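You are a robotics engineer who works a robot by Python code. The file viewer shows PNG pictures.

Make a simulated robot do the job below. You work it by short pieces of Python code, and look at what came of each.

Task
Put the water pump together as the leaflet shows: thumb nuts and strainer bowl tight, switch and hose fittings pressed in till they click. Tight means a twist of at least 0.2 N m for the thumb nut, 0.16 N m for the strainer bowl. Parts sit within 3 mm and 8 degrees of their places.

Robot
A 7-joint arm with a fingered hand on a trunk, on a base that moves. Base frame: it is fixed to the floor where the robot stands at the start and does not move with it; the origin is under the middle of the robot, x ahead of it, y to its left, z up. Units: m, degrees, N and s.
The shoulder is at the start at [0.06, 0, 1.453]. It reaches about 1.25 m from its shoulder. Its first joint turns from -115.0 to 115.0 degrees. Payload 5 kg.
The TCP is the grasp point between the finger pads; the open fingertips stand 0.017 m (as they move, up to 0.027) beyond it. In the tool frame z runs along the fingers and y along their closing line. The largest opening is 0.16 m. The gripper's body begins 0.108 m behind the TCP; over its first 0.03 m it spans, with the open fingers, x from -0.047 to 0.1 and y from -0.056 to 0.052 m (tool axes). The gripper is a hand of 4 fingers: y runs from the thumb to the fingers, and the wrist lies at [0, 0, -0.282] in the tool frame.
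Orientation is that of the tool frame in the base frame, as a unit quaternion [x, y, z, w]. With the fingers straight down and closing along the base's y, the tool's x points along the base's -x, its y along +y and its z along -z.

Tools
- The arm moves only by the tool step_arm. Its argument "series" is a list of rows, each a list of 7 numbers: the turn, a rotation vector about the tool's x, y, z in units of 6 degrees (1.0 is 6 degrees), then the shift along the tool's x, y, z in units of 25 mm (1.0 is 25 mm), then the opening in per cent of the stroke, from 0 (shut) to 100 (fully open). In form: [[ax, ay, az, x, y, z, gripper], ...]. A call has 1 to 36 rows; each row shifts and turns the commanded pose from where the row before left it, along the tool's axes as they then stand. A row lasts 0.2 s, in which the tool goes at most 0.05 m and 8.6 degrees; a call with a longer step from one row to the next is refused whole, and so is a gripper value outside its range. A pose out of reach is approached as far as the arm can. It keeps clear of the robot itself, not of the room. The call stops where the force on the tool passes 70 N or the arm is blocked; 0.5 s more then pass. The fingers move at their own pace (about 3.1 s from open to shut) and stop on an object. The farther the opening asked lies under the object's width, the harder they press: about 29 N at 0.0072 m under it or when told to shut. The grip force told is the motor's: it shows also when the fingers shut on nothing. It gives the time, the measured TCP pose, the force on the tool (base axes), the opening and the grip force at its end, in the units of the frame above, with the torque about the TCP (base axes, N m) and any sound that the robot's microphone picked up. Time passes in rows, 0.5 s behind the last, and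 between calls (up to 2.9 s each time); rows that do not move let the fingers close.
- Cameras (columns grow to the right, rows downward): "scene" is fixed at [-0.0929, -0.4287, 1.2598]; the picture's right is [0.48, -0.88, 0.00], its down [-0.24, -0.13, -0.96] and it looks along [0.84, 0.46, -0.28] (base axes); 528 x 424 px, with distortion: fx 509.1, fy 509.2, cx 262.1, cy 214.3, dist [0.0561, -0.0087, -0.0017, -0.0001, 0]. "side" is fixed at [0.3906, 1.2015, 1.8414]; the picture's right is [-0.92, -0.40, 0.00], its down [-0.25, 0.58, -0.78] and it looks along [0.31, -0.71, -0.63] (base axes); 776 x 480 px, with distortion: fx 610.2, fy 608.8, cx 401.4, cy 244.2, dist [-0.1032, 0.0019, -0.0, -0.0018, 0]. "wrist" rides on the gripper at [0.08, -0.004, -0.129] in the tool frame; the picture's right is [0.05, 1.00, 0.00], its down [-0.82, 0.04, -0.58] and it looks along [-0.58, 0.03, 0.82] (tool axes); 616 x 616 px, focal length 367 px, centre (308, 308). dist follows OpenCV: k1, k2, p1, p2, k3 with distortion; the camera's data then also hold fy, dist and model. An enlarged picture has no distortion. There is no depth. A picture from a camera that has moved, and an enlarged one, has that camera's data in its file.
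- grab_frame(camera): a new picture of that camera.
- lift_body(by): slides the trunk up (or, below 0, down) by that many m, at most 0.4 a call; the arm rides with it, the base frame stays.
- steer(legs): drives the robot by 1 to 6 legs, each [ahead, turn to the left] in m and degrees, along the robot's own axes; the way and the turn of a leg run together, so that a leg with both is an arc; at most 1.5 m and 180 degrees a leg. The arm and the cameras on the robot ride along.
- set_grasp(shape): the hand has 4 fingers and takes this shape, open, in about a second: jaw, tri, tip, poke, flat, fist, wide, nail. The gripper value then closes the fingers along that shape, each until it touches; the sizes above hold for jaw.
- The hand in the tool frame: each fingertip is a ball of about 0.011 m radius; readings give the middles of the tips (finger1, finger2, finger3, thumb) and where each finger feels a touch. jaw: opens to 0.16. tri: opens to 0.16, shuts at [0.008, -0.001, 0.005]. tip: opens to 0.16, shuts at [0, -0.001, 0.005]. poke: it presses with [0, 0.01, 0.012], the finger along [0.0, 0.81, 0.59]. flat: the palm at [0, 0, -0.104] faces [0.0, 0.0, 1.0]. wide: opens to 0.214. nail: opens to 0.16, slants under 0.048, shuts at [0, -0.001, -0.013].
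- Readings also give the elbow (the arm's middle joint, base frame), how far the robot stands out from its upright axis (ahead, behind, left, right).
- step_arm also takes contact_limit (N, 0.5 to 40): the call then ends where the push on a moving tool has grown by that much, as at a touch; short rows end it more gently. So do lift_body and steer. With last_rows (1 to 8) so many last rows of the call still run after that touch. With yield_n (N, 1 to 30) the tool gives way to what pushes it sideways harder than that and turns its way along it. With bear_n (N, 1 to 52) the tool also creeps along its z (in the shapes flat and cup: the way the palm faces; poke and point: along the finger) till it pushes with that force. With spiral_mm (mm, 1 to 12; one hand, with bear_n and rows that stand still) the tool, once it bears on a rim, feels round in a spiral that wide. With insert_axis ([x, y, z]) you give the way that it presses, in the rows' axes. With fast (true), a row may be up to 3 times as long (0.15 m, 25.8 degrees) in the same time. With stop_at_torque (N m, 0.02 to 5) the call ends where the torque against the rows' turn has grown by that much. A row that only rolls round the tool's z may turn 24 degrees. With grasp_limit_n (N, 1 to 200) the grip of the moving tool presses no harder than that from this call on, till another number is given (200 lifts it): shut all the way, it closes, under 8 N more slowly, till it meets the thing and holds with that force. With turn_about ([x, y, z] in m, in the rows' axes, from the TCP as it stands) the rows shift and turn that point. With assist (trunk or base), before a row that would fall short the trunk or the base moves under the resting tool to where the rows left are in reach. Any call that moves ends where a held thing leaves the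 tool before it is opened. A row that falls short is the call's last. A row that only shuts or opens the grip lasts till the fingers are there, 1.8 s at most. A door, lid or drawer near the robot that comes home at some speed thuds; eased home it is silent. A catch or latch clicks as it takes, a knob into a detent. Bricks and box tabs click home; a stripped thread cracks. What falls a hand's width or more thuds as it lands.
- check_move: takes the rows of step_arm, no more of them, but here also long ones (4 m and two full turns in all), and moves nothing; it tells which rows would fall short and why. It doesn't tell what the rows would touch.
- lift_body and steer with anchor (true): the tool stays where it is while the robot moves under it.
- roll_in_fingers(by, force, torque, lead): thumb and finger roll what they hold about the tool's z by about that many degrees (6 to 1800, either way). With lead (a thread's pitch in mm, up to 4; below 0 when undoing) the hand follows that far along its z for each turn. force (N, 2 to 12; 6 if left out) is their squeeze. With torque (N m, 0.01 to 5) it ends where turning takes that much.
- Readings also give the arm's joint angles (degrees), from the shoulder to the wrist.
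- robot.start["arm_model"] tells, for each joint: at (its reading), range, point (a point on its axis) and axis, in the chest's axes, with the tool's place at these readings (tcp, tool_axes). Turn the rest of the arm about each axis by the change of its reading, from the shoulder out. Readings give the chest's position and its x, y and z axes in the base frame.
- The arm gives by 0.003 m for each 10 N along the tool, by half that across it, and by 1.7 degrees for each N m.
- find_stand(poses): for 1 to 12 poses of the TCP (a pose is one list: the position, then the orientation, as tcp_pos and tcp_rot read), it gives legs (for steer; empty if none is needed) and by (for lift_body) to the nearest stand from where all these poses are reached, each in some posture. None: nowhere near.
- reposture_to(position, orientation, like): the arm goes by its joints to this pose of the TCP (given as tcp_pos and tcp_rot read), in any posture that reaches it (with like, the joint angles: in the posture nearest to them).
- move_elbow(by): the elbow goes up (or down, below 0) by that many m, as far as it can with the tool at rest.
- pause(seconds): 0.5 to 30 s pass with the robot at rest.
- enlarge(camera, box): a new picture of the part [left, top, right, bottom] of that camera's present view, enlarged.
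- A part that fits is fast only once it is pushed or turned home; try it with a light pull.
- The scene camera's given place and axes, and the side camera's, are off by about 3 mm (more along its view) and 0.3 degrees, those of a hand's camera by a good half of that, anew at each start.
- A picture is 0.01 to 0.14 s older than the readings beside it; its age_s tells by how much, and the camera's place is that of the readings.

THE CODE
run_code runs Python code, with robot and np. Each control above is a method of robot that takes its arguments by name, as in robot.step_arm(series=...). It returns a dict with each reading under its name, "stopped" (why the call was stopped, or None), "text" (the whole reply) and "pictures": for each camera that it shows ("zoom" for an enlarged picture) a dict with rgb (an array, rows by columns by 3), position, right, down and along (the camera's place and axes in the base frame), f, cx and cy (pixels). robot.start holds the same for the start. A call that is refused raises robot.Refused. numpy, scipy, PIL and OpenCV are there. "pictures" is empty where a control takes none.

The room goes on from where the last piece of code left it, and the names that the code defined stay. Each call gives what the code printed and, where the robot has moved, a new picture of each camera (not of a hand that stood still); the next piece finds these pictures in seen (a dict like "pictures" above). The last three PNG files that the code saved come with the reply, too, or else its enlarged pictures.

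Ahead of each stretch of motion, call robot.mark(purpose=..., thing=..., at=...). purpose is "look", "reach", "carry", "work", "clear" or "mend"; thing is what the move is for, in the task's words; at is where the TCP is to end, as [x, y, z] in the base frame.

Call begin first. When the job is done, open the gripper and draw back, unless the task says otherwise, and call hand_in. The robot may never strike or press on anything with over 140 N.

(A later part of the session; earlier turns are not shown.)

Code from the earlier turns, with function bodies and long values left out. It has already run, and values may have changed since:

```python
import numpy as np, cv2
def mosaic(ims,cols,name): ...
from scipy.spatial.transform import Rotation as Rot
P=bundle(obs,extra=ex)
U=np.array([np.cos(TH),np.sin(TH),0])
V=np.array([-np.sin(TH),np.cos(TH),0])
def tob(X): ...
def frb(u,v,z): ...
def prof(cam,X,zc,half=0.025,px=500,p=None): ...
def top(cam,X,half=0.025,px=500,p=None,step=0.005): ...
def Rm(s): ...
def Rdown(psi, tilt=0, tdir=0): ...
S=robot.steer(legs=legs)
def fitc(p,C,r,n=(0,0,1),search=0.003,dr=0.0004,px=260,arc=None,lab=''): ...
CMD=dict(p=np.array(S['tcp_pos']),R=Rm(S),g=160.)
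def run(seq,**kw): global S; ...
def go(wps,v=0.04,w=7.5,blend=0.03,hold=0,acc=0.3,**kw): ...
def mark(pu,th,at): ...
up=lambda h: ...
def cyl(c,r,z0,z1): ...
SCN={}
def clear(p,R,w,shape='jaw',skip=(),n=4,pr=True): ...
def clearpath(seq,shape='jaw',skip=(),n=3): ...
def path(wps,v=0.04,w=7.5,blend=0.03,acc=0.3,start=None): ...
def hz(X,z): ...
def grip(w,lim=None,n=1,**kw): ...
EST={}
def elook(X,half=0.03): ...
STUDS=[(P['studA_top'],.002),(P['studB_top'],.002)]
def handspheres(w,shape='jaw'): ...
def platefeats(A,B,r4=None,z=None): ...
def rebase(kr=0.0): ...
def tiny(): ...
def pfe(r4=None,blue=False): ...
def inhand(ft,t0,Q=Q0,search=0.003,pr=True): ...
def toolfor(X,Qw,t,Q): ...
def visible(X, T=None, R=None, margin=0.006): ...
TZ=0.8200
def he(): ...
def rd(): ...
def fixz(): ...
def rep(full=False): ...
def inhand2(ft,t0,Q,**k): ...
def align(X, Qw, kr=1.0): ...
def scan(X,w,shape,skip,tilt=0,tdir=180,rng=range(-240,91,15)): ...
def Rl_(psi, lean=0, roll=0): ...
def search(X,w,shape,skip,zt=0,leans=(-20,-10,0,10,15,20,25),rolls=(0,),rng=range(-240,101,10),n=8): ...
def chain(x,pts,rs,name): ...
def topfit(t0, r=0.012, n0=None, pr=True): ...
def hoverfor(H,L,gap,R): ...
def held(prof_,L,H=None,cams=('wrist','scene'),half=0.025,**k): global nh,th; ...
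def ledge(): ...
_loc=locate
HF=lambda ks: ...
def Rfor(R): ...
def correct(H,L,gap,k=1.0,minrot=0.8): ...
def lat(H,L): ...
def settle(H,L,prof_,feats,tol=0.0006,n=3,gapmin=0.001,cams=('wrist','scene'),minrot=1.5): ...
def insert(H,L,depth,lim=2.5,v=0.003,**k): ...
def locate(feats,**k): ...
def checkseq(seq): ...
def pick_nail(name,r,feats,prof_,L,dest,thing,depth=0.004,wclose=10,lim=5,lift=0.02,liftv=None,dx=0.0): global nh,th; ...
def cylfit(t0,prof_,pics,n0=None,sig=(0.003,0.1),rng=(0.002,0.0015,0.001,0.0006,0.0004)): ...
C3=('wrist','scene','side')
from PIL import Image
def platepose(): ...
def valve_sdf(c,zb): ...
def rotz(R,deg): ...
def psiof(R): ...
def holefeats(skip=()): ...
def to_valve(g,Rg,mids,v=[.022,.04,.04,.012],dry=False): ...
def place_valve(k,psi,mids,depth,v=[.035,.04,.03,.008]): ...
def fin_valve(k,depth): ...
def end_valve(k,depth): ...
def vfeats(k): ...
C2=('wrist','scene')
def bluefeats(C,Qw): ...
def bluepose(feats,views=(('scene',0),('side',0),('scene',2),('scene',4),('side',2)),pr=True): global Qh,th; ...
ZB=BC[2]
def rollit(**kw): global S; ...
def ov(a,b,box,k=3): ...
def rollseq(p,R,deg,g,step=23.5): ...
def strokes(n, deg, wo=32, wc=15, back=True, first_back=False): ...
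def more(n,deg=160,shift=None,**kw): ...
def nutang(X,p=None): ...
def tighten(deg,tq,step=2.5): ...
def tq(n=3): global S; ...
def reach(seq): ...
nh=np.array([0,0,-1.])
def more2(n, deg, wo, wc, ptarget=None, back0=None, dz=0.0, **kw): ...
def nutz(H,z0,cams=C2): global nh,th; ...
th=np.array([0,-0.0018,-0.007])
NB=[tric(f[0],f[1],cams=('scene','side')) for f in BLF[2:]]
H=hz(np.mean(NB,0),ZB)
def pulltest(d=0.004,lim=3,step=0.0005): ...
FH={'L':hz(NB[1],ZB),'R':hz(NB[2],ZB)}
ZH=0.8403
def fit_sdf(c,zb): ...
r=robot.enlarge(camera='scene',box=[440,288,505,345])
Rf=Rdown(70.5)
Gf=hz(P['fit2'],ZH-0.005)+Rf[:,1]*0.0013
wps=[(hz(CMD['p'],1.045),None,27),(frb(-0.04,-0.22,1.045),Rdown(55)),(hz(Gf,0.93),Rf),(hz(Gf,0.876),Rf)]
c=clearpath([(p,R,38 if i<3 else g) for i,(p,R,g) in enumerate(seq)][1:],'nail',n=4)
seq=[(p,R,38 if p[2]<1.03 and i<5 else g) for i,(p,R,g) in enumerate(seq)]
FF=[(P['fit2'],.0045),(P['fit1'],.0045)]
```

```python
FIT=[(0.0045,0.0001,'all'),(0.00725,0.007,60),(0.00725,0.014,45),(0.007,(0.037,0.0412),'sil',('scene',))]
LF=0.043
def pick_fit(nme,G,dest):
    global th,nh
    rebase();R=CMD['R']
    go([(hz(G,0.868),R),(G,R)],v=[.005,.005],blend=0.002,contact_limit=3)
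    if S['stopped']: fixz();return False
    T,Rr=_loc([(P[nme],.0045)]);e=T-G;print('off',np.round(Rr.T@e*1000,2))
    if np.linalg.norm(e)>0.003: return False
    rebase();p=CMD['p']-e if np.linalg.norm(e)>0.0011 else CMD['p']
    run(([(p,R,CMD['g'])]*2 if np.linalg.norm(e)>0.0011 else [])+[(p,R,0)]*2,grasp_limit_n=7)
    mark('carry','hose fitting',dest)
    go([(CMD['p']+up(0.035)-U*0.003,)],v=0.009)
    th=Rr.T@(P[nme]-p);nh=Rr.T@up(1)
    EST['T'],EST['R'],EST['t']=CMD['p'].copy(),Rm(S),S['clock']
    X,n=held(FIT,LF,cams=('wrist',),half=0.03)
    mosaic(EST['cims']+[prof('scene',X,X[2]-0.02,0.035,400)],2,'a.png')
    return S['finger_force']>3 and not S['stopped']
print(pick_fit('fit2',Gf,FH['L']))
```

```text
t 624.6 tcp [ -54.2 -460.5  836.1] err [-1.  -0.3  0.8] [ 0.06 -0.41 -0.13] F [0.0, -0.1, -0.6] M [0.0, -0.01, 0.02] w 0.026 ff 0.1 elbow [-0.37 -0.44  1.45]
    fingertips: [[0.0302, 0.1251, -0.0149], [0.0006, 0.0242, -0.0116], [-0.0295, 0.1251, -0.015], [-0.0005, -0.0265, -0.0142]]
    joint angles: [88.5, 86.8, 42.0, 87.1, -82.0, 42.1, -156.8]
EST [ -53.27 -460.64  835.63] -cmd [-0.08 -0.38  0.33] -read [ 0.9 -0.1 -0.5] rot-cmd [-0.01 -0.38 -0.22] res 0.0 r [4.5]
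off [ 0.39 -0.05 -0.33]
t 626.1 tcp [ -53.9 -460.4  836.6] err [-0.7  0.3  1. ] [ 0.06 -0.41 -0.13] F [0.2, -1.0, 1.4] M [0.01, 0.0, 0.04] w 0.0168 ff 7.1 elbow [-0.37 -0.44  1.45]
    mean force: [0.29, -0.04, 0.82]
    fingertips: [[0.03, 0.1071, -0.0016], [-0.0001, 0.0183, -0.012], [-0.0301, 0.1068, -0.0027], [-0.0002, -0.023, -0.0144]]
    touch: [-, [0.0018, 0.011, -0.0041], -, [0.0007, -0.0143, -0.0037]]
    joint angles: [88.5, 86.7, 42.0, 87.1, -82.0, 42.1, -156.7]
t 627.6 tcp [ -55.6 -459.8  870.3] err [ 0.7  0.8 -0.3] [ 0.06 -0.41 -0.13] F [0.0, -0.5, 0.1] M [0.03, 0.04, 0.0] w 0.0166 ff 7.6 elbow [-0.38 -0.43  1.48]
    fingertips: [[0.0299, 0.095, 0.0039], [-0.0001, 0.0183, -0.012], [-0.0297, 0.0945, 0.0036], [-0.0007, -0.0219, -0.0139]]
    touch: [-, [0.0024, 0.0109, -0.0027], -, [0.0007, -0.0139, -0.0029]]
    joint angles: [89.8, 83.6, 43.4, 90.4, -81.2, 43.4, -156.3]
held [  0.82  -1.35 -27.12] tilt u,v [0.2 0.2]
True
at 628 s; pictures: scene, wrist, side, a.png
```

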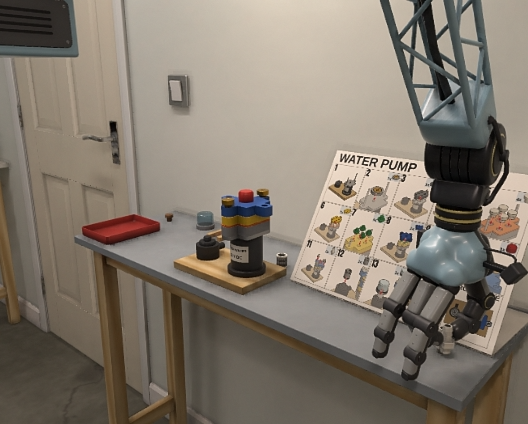

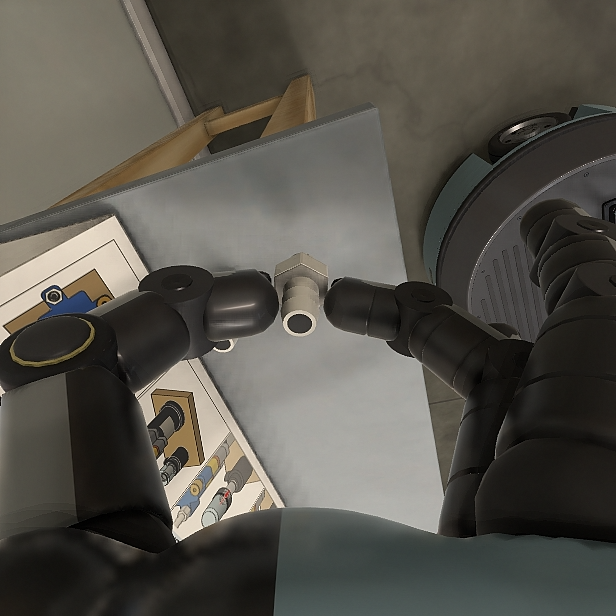

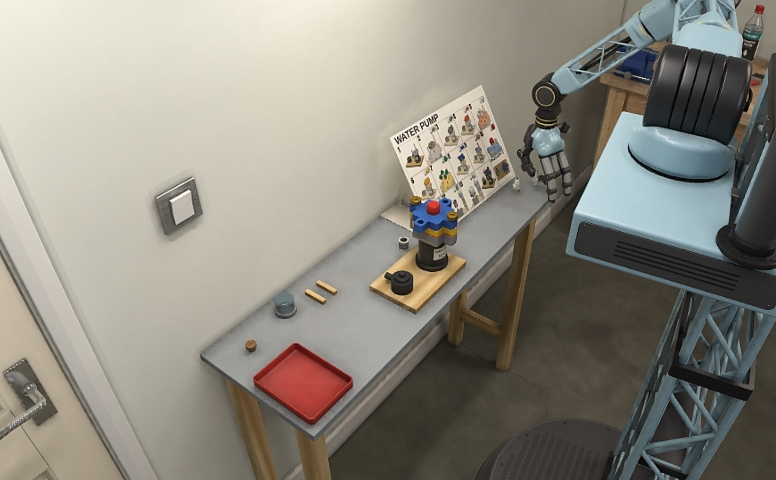

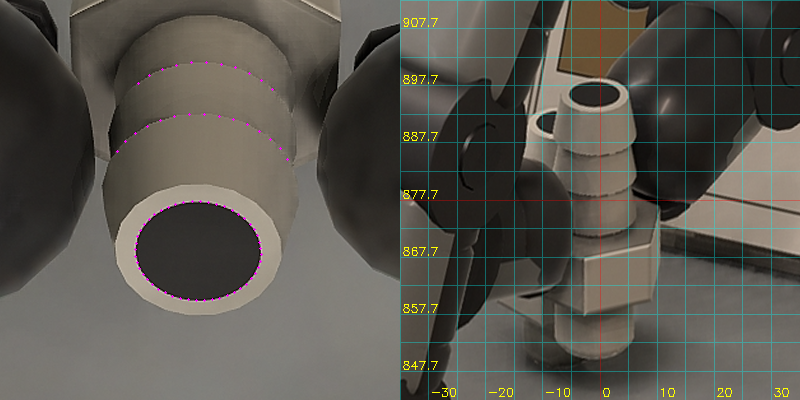

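```python
del SCN['fit2']
H=FH['L'];L=LF
Rp=Rdown(65);Tn=hoverfor(H,L,0.005,Rp)
wps=[(frb(-0.058,-0.43,0.93),None),(frb(-0.03,-0.17,1.052),None),(frb(0.0,-0.03,1.055),Rp),(hz(Tn,1.052),Rp),(Tn,Rp)]
seq=path(wps,v=[.03,.04,.035,.025,.009],blend=0.018);c=clearpath([(p,R,16) for p,R,g in seq],'nail',n=4);print(len(seq),c)
m=min(min(SCN[k](np.array([tob(p+R@(th-nh*L))]))[0] for k in('bluep','nutA','nutB','switch','fit1')) for p,R,g in seq[:-5]);print(m)
assert c[0][0]>8 and m>0.015 and reach(seq)
run(seq)
SF=[STUDS[0],STUDS[1],(FH['R'],.0074),(hz(NB[0],1.0146)-U*0.0003-V*0.0003,.0127)]
print([visible(f[0]) for f in SF])
locate(SF[2:]);ims=EST['ims'];X,n=held(FIT,L,H,cams=C3,half=0.03)
mosaic(EST['cims']+[prof('scene',H,1.005,0.025,400)],4,'a.png');mosaic(ims,3,'b.png')
```

```text
23 [(21.8, 'nutB', 'th_1', 22), (22.2, 'switch', 'th_2', 22), (22.6, 'bluep', 'f2_2', 22), (30.8, 'fit1', 'th_2', 0)]
0.02280870711407398
t 632.7 tcp [   0.8   55.6 1012.4] err [ 0.5  1.  -0.8] [0.02 0.16 0.09] F [-0.5, 0.6, 0.4] M [0.0, 0.0, -0.01] w 0.0162 ff 6.6 elbow [-0.13 -0.26  1.6 ]
    fingertips: [[0.0299, 0.095, 0.0039], [0.0006, 0.0186, -0.0113], [-0.0297, 0.0945, 0.0036], [-0.0007, -0.0219, -0.0139]]
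    touch: [-, [0.0021, 0.0106, -0.0024], -, [0.0014, -0.0136, -0.0018]]
    joint angles: [54.6, 70.1, 52.9, 124.3, -92.9, 48.6, -81.1]
[True, True, False, True]
EST [  -0.03   54.69 1012.6 ] -cmd [-0.38  0.07 -0.63] -read [-0.9 -0.9  0.2] rot-cmd [0.13 0.13 0.07] res 0.0 r [12.9]
held [  0.02   0.06 -25.33] tilt u,v [-1.9  1.6] bottom-hole [0.63 0.3  2.62]
at 633 s; pictures: scene, wrist, side, a.png, b.png
```

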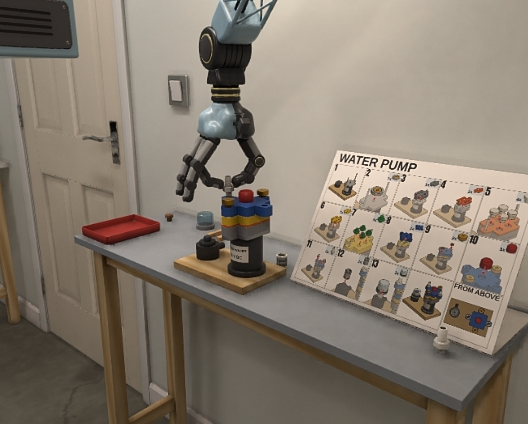

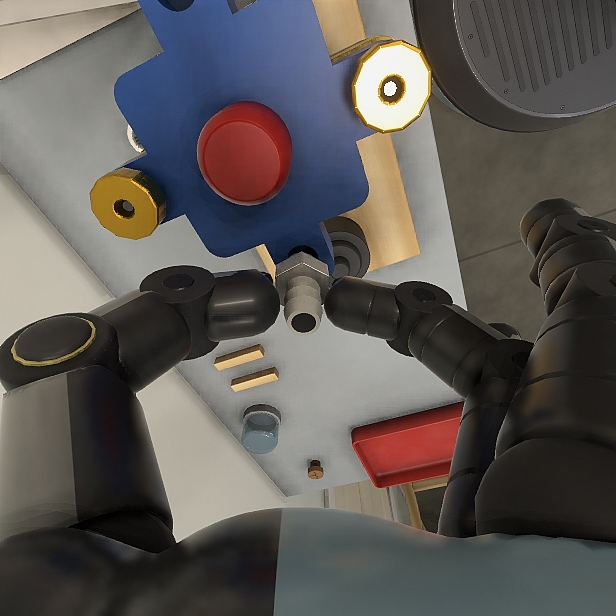

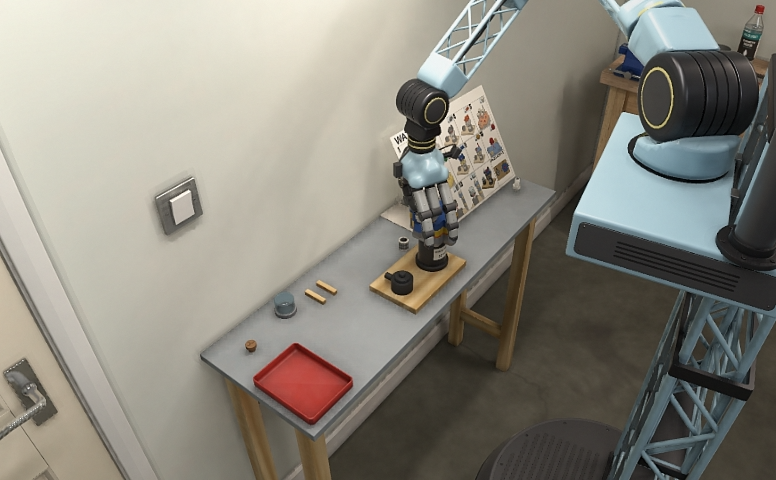

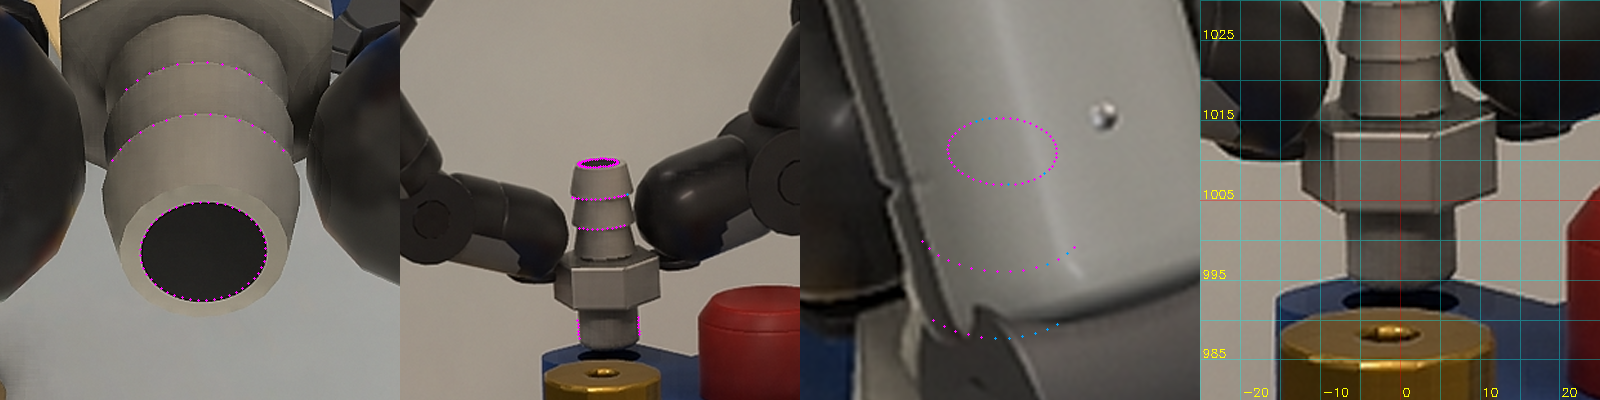

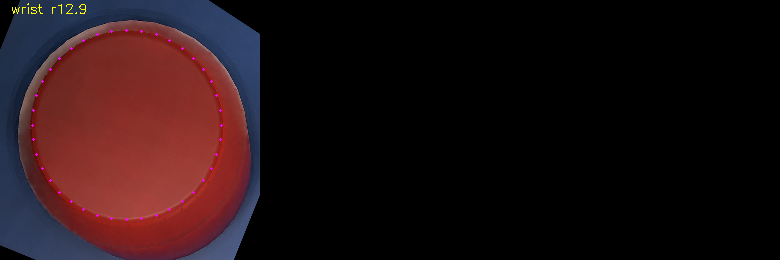

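```python
SF=[STUDS[0],(hz(NB[0],1.0146)-U*0.0003-V*0.0003,.0128),(hz(P['studB_top'],1.0075),.0036)]
locate(SF);X,n=held(FIT,L,H,cams=C2,half=0.03);e,g=lat(H,L)
if e<0.0016:
    T,R=EST['T'],EST['R'];rebase();ev=T+R@(th-nh*L)-H
    dr=Rot.from_matrix(Rfor(R)@R.T).as_rotvec()*0.6;D=Rot.from_rotvec(dr).as_matrix()
    a=hoverfor(H,L,0.0008,D@R);Rn=D@CMD['R']
    mark('work','hose fitting',a-up(0.011))
    go([(a,Rn),(a-up(0.0135),Rn)],v=[.002,.002],w=1.0,blend=0.0004,contact_limit=9)
    if S['stopped']: fixz()
    locate(SF);X,n=held(FIT[:3],L,H,cams=C2,half=0.03);print('top',X[2])
mosaic(EST['cims']+[prof('scene',H,1.008,0.025,400)],3,'a.png')
```

```text
EST [   0.86   55.19 1009.55] -cmd [ 0.51  0.57 -3.68] -read [ 0.  -0.4 -2.9] rot-cmd [0.14 0.13 0.  ] res 0.04 r [2.0, 12.9]
held [  2.34   0.06 -28.6 ] tilt u,v [-1.5  0.3] bottom-hole [ 0.26 -0.35  2.82]
t 634.7 tcp [ -0.2  54.4 997.6] err [-1.1 -1.1  3.6] [ 0.07 -0.11  0.04] F [-3.1, -0.1, 4.4] M [0.02, 0.01, 0.02] w 0.0163 ff 7.1 elbow [-0.13 -0.26  1.59]
    fingertips: [[0.0299, 0.095, 0.0039], [0.0003, 0.0179, -0.0118], [-0.0297, 0.0945, 0.0036], [-0.0007, -0.0219, -0.0139]]
    touch: [-, [0.0022, 0.0114, -0.0026], -, [0.0008, -0.0143, -0.002]]
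    joint angles: [53.9, 71.3, 51.7, 123.3, -93.0, 48.2, -81.5]
    heard: snap
EST [  0.28  54.36 995.9 ] -cmd [ 0.51 -0.03 -1.7 ] -read [ 0.5 -0.  -1.7] rot-cmd [ 0.07 -0.08  0.06] res 0.01 r [2.0, 12.8]
held [  2.66  -0.47 -29.27] tilt u,v [ 0.3 -0.2] bottom-hole [ -1.    -1.41 -10.18]
top 1.0251616327243789
at 635 s; pictures: scene, wrist, side, a.png
```

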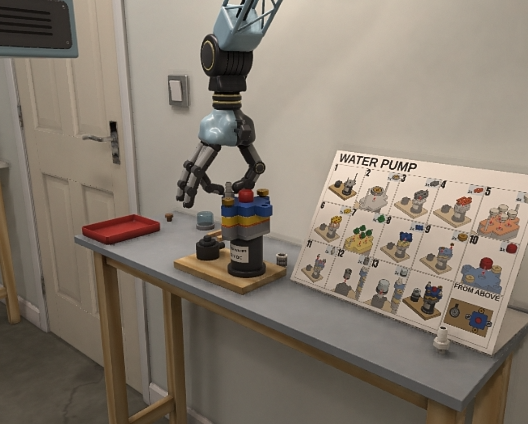

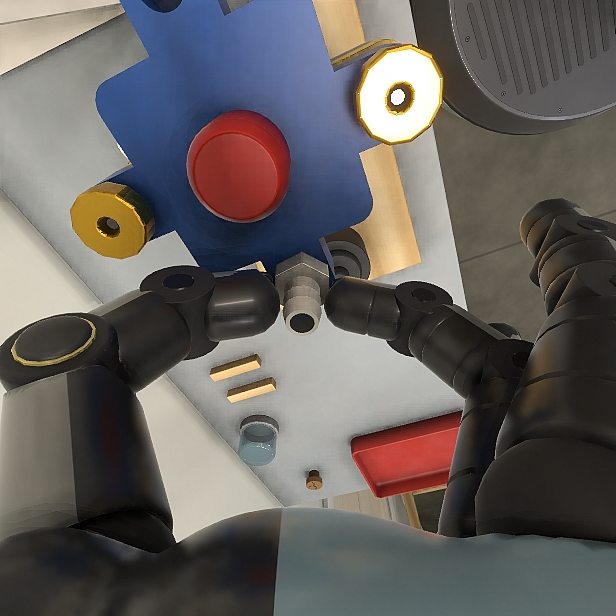

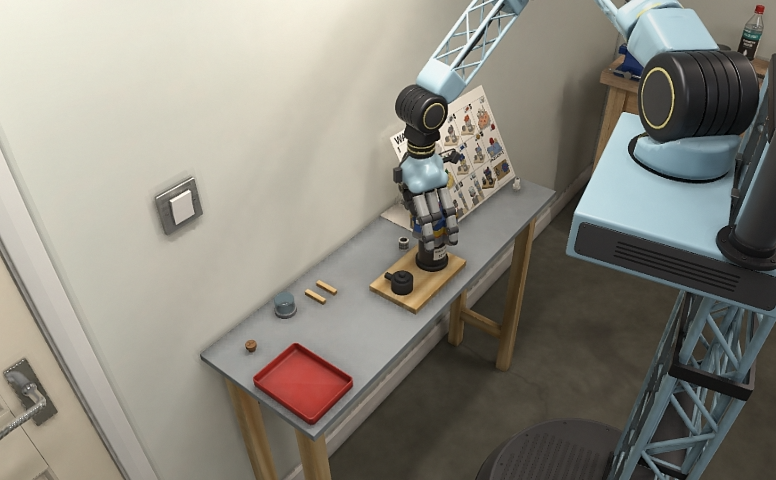

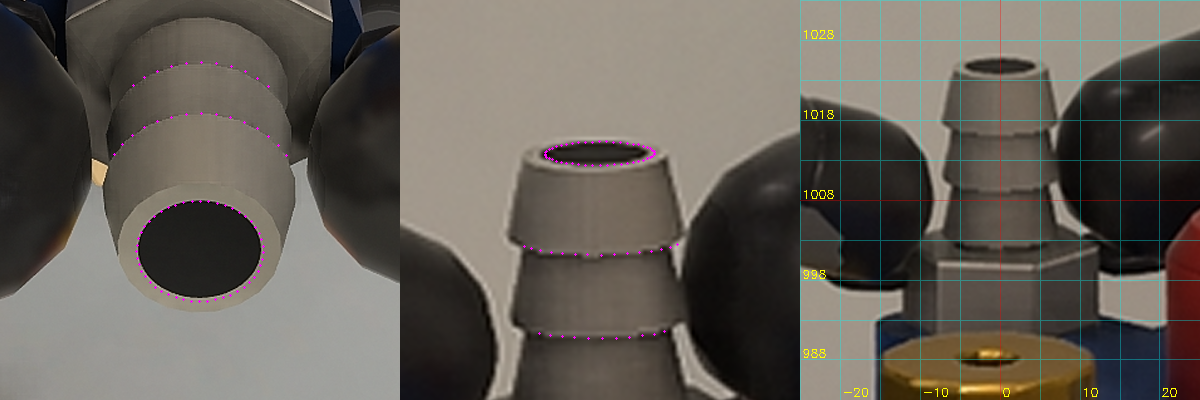

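```python
mark('work','hose fitting',CMD['p']+up(0.003))
f0=S['force'][2]
pulltest(d=0.005,lim=round(max(f0,0)+2.6,1),step=0.0005)
if S['stopped']: CMD['p']=rd()
mosaic([prof('scene',H,1.008,0.025,500)],1,'a.png')
```

```text
t 636.8 tcp [  -1.2   55.  1000.1] err [-2.  -0.5  1.1] [ 0.07 -0.11  0.04] F [-0.7, 1.4, -5.4] M [0.02, 0.01, -0.01] w 0.0145 ff 6.9 elbow [-0.13 -0.26  1.59]
    fingertips: [[0.0299, 0.095, 0.0039], [-0.0001, 0.0181, -0.011], [-0.0297, 0.0945, 0.0036], [-0.0007, -0.0219, -0.0139]]
    touch: [-, [0.0017, 0.0113, -0.0013], -, [0.0011, -0.015, -0.0019]]
    joint angles: [54.0, 71.0, 51.7, 123.4, -92.8, 48.1, -81.6]
at 637 s; pictures: scene, wrist, side, a.png
```

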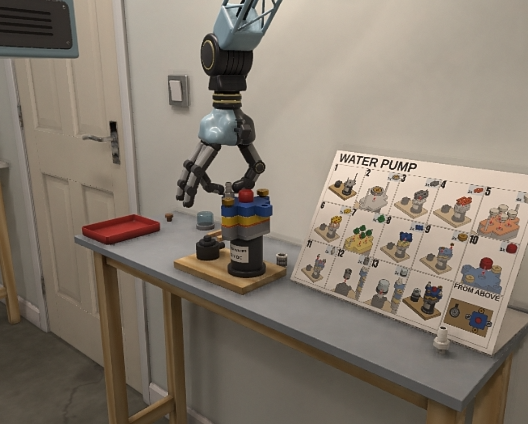

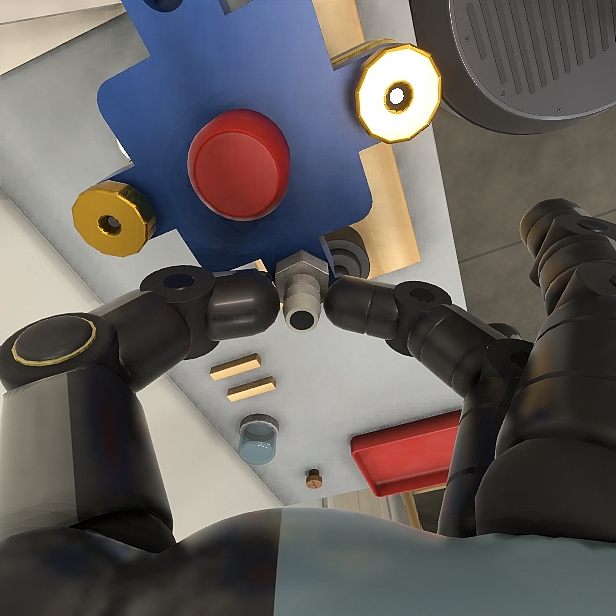

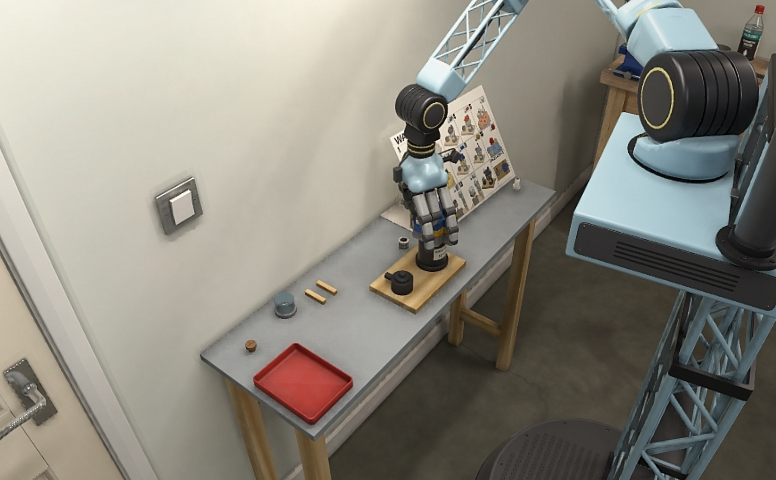

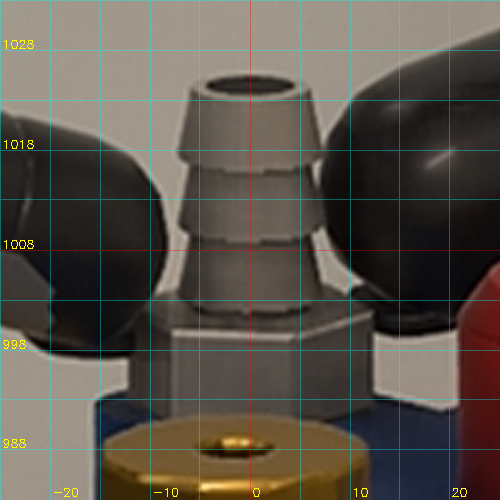

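```python
CMD['p']=hz(CMD['p'],rd()[2]+0.0005)
mark('clear','hose fitting',hz(CMD['p'],1.05))
grip(25,200,n=1)
SCN['FL']=fit_sdf(tob(FH['L']),ZB)
Rf=Rdown(6);Gf=hz(P['fit1'],ZH-0.0058)+Rf[:,1]*0.0013
wps=[(hz(CMD['p'],1.052),None),(frb(-0.02,-0.12,1.06),Rdown(45)),(frb(-0.025,-0.33,1.0),Rdown(12)),(hz(Gf,0.925)-U*0.006,Rf),(hz(Gf,0.876),Rf)]
seq=path(wps,v=[.018,.04,.04,.04,.012],blend=0.015);c=clearpath(seq[3:],'nail',n=4);print(len(seq),c,clearpath(seq[:3],'nail',n=2))
assert c[0][0]>8 and reach(seq)
mark('reach','hose fitting',Gf);run(seq)
T,R=locate([(P['fit1'],.0045)]);mosaic(EST['ims']+[prof('scene',P['fit1'],0.86,0.04,260),prof('scene',FH['L'],1.008,0.025,260)],3,'a.png')
```

```text
t 638.7 tcp [  -1.1   54.8 1000. ] err [-2.  -0.7 -0.6] [ 0.07 -0.11  0.04] F [0.3, 0.5, -0.2] M [-0.02, 0.01, 0.02] w 0.0253 ff 0.0 elbow [-0.13 -0.26  1.59]
    mean force: [-0.12, -0.06, -0.08]
    fingertips: [[0.0298, 0.1231, -0.014], [0.0, 0.023, -0.0116], [-0.0295, 0.1177, -0.0093], [-0.0006, -0.0261, -0.014]]
    joint angles: [53.9, 71.0, 51.7, 123.3, -92.9, 48.1, -81.6]
22 [(9.4, 'FL', 'f2_2', 0), (19.5, 'fit1', 'th_2', 18), (22.1, 'switch', 'th_2', 0), (26.6, 'nutB', 'th_1', 0)] [(4.6, 'FL', 'th_2', 0), (14.2, 'nutB', 'th_1', 0)]
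t 643.8 tcp [  -6.2 -434.6  877. ] err [-0.9 -0.9  1. ] [ 0.04 -0.23 -0.18] F [-0.5, 0.5, 0.0] M [0.02, 0.02, -0.02] w 0.0253 ff 0.0 elbow [-0.33 -0.42  1.49]
    fingertips: [[0.0302, 0.1233, -0.0148], [0.0, 0.023, -0.0116], [-0.0306, 0.1254, -0.0151], [0.0002, -0.0241, -0.0148]]
    joint angles: [83.6, 82.1, 42.3, 88.4, -76.7, 43.0, -90.4]
EST [  -5.6  -433.56  876.66] -cmd [-0.22  0.19  0.66] -read [ 0.6  1.1 -0.3] rot-cmd [ 0.03 -0.22 -0.16] res 0.0 r [4.5]
at 644 s; pictures: scene, wrist, side, a.png
```

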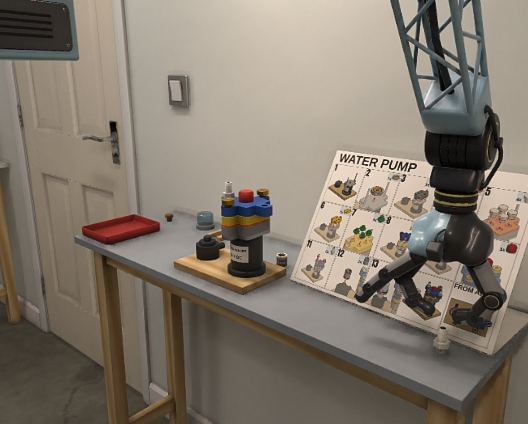

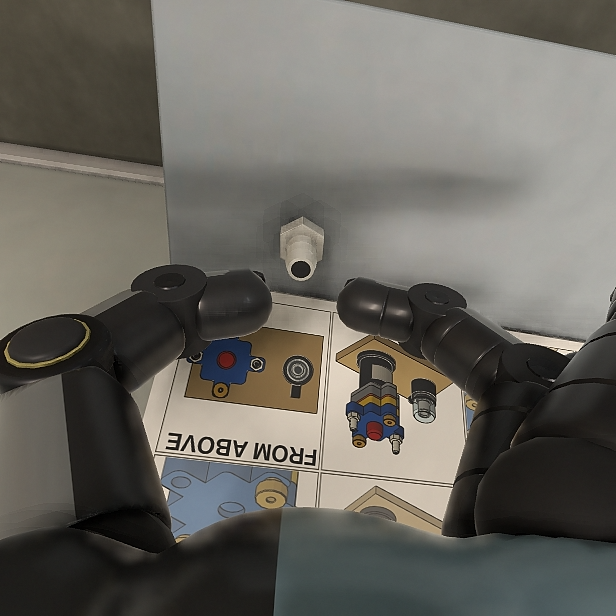

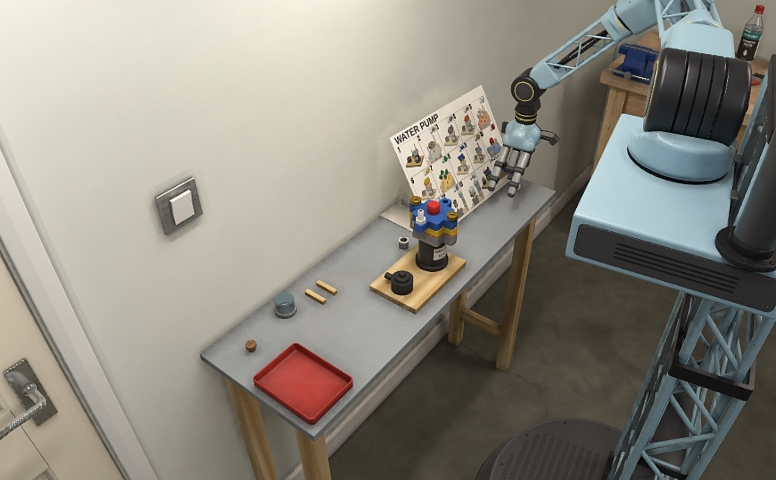

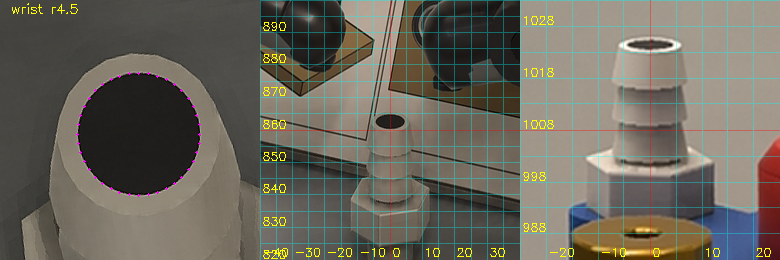

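```python
import inspect
print({k:np.round(tob(v)*1000,1) for k,v in P.items()})
print(list(SCN))
print('Gf',tob(Gf)*1000,'CMD',tob(CMD['p'])*1000,'EST',tob(EST['T'])*1000,EST['t'],S['clock'])
print(FIT,LF,{k:tob(v)*1000 for k,v in FH.items()})
```

```text
{'bearing': array([ -60.5, -157.5,  829.1]), 'blueB': array([202.8,  96.8, 839.7]), 'blueR': array([151.6,  44.2, 839.7]), 'brown': array([155. , 468.4, 839.5]), 'fit1': array([  -5.2, -435. ,  862.5]), 'fit2': array([ -52. , -460.7,  862.6]), 'g1': array([   1. , -307.1,  838.9]), 'g2': array([ 87.3, 341.5, 839.2]), 'g3': array([123.8, 391.8, 839. ]), 'g4': array([116.6, 510.2, 839. ]), 'grA': array([-65.2, 220.7, 839.7]), 'grB': array([ 36.5, 241.1, 839.7]), 'nut1': array([ -52. , -305.4,  834.2]), 'nut2': array([ -28.7, -382.3,  834.2]), 'orA': array([100.5, 254.5, 835.2]), 'screen': array([ 99.9, -14.3, 849.2]), 'shaft': array([  0. ,  -0. , 938.8]), 'strainer': array([  0.3, 124.4, 885.3]), 'studA_top': array([ -51.7,    0.2, 1003.4]), 'studB_top': array([  52.2,    0.4, 1003.2]), 'w1': array([ -71. , -210.5,  839.9]), 'w4': array([200.5, 502.4, 840.1]), 'yA': array([-63.7, 342.2, 836.7]), 'yB': array([ 39.9, 336.9, 836.6]), 'w2': array([ -3.3, -97.1, 840.1]), 'w3': array([165. , -21.9, 840. ]), 'red': array([  -5.6, -161.5,  846.3]), 'bowl': array([181. , 338. , 862.1]), 'grey': array([-14.4, 230.9, 839.7]), 'yellow': array([-11.9, 339.6, 836.7]), 'orB': array([203.9, 247.7, 835.2]), 'orange': array([152.2, 251.1, 835.2]), 'blueA': array([ 98.8,  95.7, 839.8]), 'blue': array([150.8,  96.3, 839.8])}
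['brown', 'fit1', 'screen', 'bowl', 'board', 'motor', 'foot', 'flange', 'studA', 'studB', 'strbody', 'strport', 'leaflet', 'wall', 'lightsw', 'tray', 'strpost', 'strboss', 'stack', 'blocks', 'leafbase', 'table', 'bluep', 'nutB', 'nutA', 'switch', 'FL']
Gf [  -5.3779 -433.7522  834.5   ] CMD [  -5.3779 -433.7522  876.    ] EST [  -5.5971 -433.5591  876.6588] 643.8 643.8
[(0.0045, 0.0001, 'all'), (0.00725, 0.007, 60), (0.00725, 0.014, 45), (0.007, (0.037, 0.0412), 'sil', ('scene',))] 0.043 {'L': array([  0.7437,  53.164 , 992.344 ]), 'R': array([  0.9432, -50.6463, 992.344 ])}
at 644 s; pictures: none, as the robot has not moved
```

```python
H=FH['R'];L=LF
st=dict(p=Gf+up(0.035)-U*0.003,R=CMD['R'],g=0)
for psi in (114,90,54):
    R2=Rdown(psi)
    th0=np.array([0,-0.0015,-0.028]);
    Tin=H+up(0.017)   # tcp with the fitting bottom just at the hole
    print(psi,[clear(H+up(z),R2,w,'nail',skip=('bluep','stack'),n=2) for z,w in((0.020,7),(0.0045,7),(0.0045,25))])
```

```text
114 [[(21.4, 'switch', 'th_2'), (21.5, 'nutB', 'th_1')], [(12.9, 'nutB', 'th_1'), (18.8, 'switch', 'th_2')], [(7.5, 'nutB', 'th_1'), (17.6, 'studB', 'th_1')]]
90 [[(27.7, 'switch', 'th_2'), (28.2, 'nutA', 'sq2')], [(22.3, 'nutA', 'sq1'), (25.9, 'switch', 'th_2')], [(22.3, 'nutA', 'sq1'), (26.0, 'nutB', 'th_1')]]
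54 [[(11.5, 'nutA', 'sq2'), (18.5, 'switch', 'f2_2')], [(6.5, 'nutA', 'sq2'), (14.3, 'switch', 'f2_2')], [(6.5, 'nutA', 'sq2'), (15.0, 'switch', 'f2_2')]]
at 644 s; pictures: none, as the robot has not moved
```

```python
mark('reach','hose fitting',Gf)
ok=pick_fit('fit1',Gf,FH['R']);print(ok)
```

```text
t 646.1 tcp [  -4.9 -434.2  835.2] err [ 0.5 -0.4  0.7] [ 0.15 -0.21 -0.18] F [0.3, -0.9, 0.3] M [0.0, -0.01, 0.01] w 0.0253 ff 0.1 elbow [-0.32 -0.42  1.45]
    fingertips: [[0.0302, 0.1233, -0.0148], [0.0, 0.023, -0.0116], [-0.0306, 0.1254, -0.0151], [0.0002, -0.0241, -0.0148]]
    joint angles: [82.5, 85.9, 40.9, 85.1, -78.1, 41.7, -90.6]
EST [  -5.51 -433.36  834.61] -cmd [-0.13  0.4   0.11] -read [-0.6  0.8 -0.6] rot-cmd [ 0.05 -0.19 -0.13] res 0.0 r [4.5]
off [ 0.09  0.41 -0.11]
t 647.4 tcp [  -5.1 -434.3  835.2] err [ 0.4 -1.   0.6] [ 0.04 -0.23 -0.18] F [0.9, 0.1, 1.3] M [0.0, 0.0, 0.01] w 0.0179 ff 5.5 elbow [-0.32 -0.42  1.45]
    mean force: [0.27, 0.03, 0.84]
    fingertips: [[0.0297, 0.1113, -0.0029], [-0.0005, 0.019, -0.012], [-0.0306, 0.1109, -0.0045], [0.0004, -0.0228, -0.0142]]
    touch: [-, [0.0003, 0.0122, -0.0047], -, [0.0013, -0.0137, -0.0036]]
    joint angles: [82.5, 85.8, 40.9, 85.1, -78.1, 41.7, -90.6]
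t 649.7 tcp [ -10.2 -434.9  871.9] err [-1.7 -1.6  2.3] [ 0.04 -0.23 -0.18] F [0.3, -0.3, 0.6] M [0.01, 0.02, 0.0] w 0.016 ff 7.1 elbow [-0.33 -0.42  1.48]
    fingertips: [[0.0304, 0.1012, 0.0021], [-0.0001, 0.0194, -0.0116], [-0.03, 0.0944, 0.0044], [0.0004, -0.0228, -0.0142]]
    touch: [-, [0.0011, 0.012, -0.0027], -, [0.001, -0.0131, -0.003]]
    joint angles: [83.8, 83.3, 42.2, 87.9, -77.8, 42.8, -90.1]
held [  0.28   0.33 -26.63] tilt u,v [-0.1  1.7]
True
at 650 s; pictures: scene, wrist, side, a.png
```

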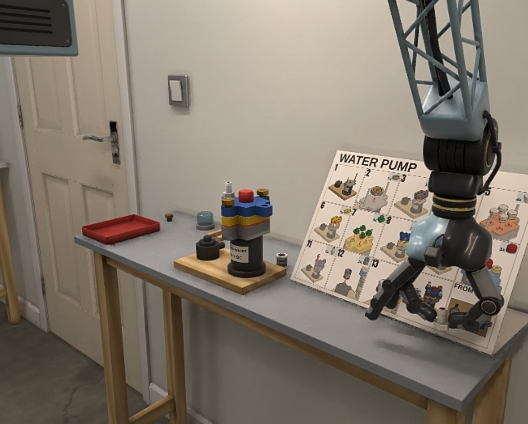

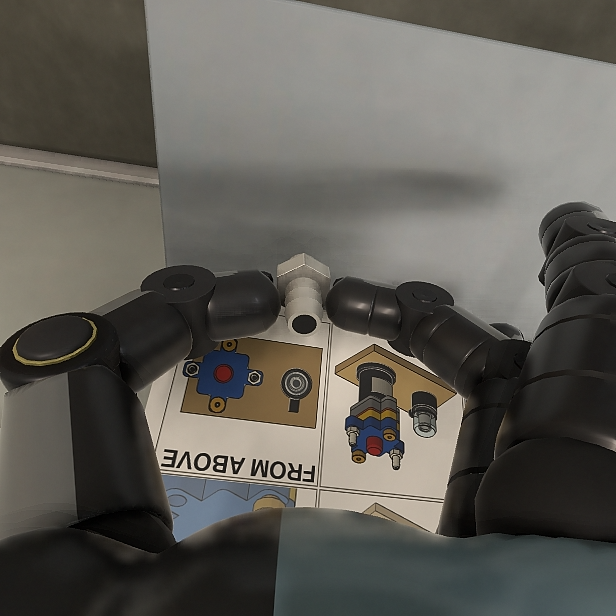

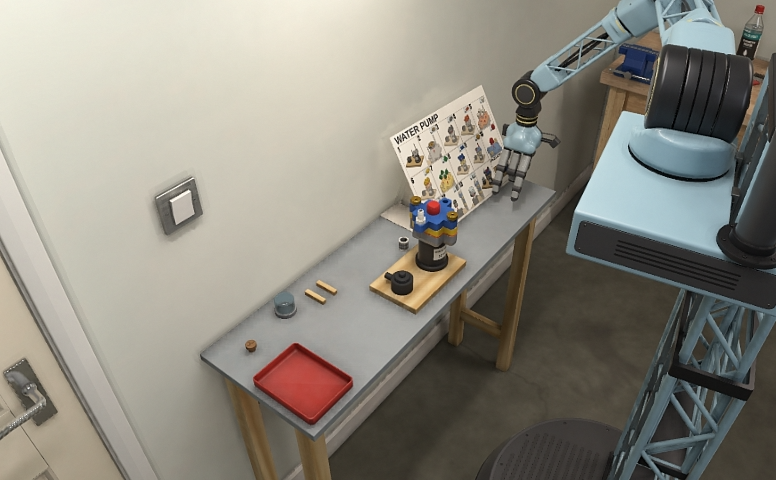

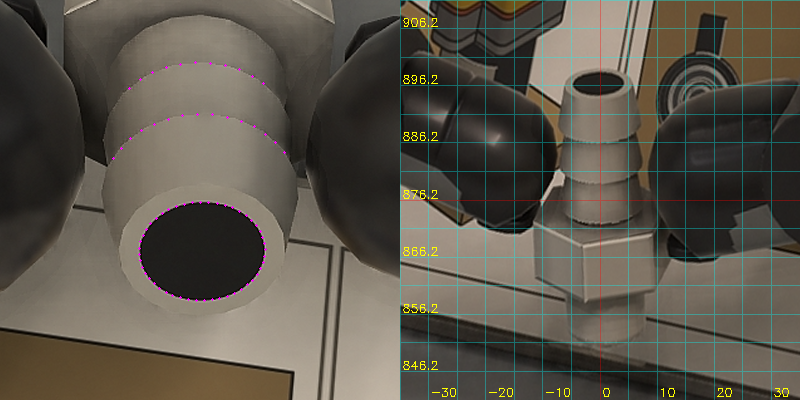

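```python
del SCN['fit1']
H=FH['R'];L=LF
R2=Rfor(Rdown(114))
Th=hoverfor(H,L,0.006,R2)
print(tob(Th)*1000)
CMD['g']=0
mid=frb(-0.05,-0.30,0.98)
pre=hz(Th-V*0.05-U*0.01,1.04)
wps=[(mid,Rdown(45)),(pre,R2),(Th,R2)]
seq=path(wps,v=[.04,.04,.012],w=7.8,blend=[0.06,0.025])
print(len(seq),clearpath(seq,'nail',n=5))
for p,R,g in seq[::2]: print(np.round(tob(p)*1000),round(psiof(R)),np.round(tob(p+R@(th-nh*L))*1000))
print(reach(seq))
```

```text
[   0.3453  -50.431  1014.7157]
22 [(22.0, 'switch', 'th_2', 21), (23.6, 'bluep', 'th_2', 21), (24.1, 'nutB', 'th_1', 21), (33.6, 'studB', 'th_1', 21), (40.5, 'leaflet', 'sq2', 0)]
[ -10. -427.  874.] 8 [ -11. -428.  858.]
[ -21. -393.  903.] 18 [ -21. -394.  887.]
[ -37. -342.  945.] 33 [ -37. -343.  929.]
[ -44. -290.  979.] 48 [ -43. -291.  962.]
[ -40. -249.  995.] 63 [ -39. -250.  979.]
[ -31. -206. 1008.] 78 [ -30. -207.  992.]
[ -22. -163. 1021.] -268 [ -22. -163. 1005.]
[ -14. -121. 1034.] -253 [ -13. -121. 1017.]
[  -9.  -97. 1035.] -246 [  -8.  -98. 1019.]
[  -5.  -76. 1028.] -246 [  -4.  -76. 1011.]
[  -1.  -56. 1018.] -246 [  -0.  -56. 1001.]
True
at 650 s; pictures: scene, wrist, side
```

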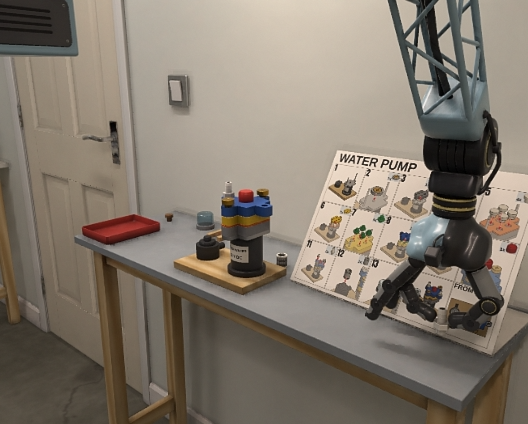

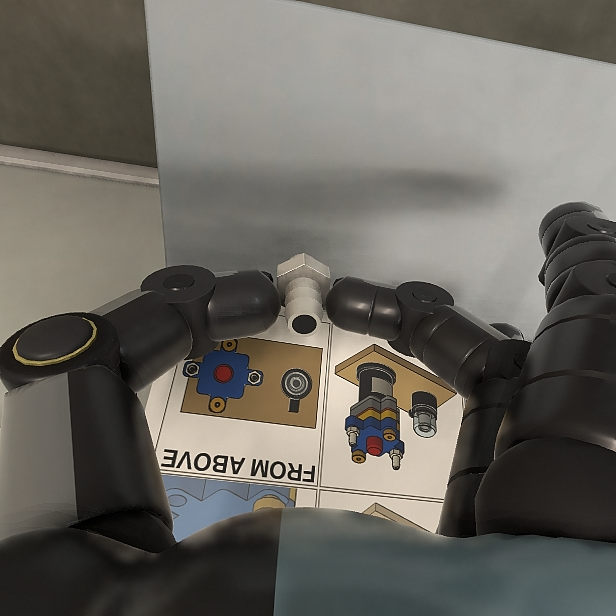

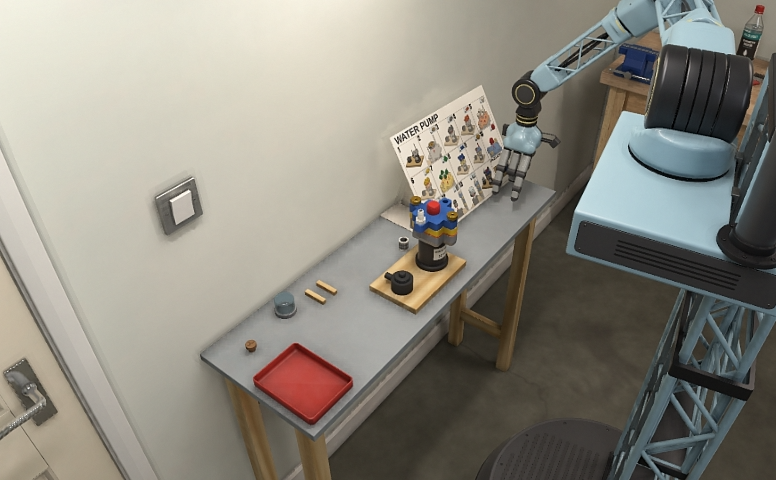

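```python
mark('carry','hose fitting',Th)
run(seq)
print(NB)
try:
    T,R=locate([(STUDS[0][0],STUDS[0][1])] if False else NB)
except Exception as e: print('loc',e)
```

```text
t 654.7 tcp [  -0.9  -52.9 1014.8] err [-1.2 -2.5  0.1] [ 0.06 -0.26 -0.27] F [-0.6, 0.3, 0.3] M [-0.01, -0.01, 0.02] w 0.016 ff 7.0 elbow [-0.2  -0.32  1.6 ]
    fingertips: [[0.0307, 0.0983, 0.0035], [-0.0001, 0.0194, -0.0116], [-0.03, 0.0944, 0.0044], [0.0004, -0.0228, -0.0142]]
    touch: [-, [0.0011, 0.0127, -0.0017], -, [0.0008, -0.0128, -0.0016]]
    joint angles: [65.5, 70.0, 52.9, 122.3, -89.7, 49.6, -144.2]
[array([0.7907, 0.0955, 0.9921]), array([0.8027, 0.146 , 0.9922]), array([0.7787, 0.045 , 0.9922])]
loc nothing visible
at 655 s; pictures: scene, wrist, side
```

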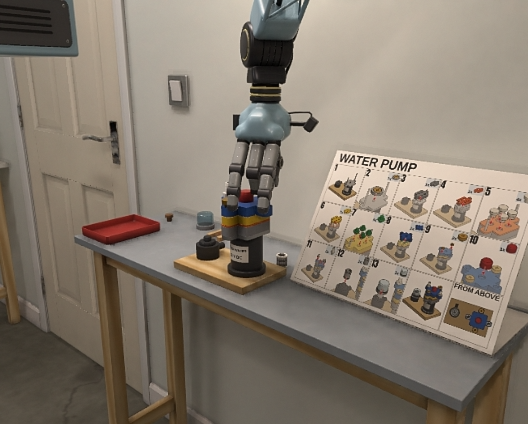

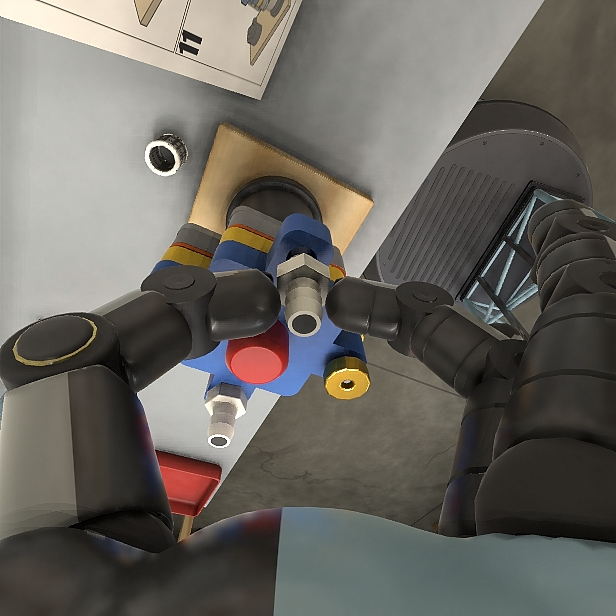

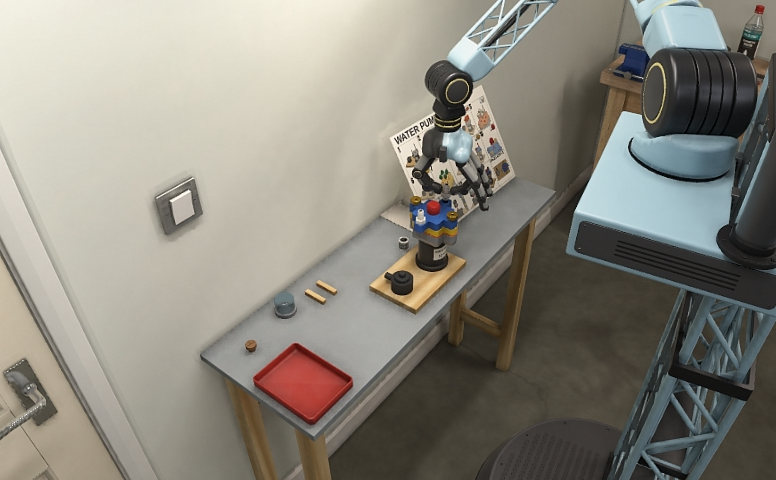

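```python
print(STUDS, tob(NB[2])*1000, tob(NB[1])*1000)
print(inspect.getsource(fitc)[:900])
FLt=hz(FH['L'],1.0248)
T,R=_loc([STUDS[0],(FLt,.0045)])
ims=list(EST['ims'])
X,n=held(FIT,L,H,cams=('wrist',),half=0.03)
ims+=EST['cims']
pe=elook(H,0.025)
ims.append(top('wrist',H,0.02,400,p=pe))
ims.append(prof('side',H,1.005,0.035,400));ims.append(prof('scene',H,1.005,0.035,400))
mosaic(ims,3,'a.png')
```

```text
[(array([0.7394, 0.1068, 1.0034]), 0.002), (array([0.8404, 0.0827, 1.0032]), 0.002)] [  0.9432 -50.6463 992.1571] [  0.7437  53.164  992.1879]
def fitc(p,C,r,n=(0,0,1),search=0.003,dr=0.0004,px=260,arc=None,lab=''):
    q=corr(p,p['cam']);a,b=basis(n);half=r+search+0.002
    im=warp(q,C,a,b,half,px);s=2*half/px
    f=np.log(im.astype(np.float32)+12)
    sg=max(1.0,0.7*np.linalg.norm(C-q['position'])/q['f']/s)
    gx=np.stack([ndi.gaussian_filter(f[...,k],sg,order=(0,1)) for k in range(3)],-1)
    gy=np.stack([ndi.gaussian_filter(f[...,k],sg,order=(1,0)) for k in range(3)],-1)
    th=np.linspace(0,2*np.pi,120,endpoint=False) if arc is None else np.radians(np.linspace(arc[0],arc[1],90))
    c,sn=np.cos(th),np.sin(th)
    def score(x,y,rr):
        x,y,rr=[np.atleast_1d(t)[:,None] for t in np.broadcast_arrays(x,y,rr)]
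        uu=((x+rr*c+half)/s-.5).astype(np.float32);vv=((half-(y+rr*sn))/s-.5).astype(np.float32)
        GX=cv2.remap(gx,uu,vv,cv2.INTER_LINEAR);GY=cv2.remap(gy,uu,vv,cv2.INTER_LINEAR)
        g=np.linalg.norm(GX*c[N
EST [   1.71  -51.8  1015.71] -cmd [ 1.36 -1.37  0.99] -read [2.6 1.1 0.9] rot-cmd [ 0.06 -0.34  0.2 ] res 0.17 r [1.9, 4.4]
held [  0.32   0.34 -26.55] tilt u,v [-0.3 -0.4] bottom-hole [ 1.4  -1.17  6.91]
at 655 s; pictures: a.png
```

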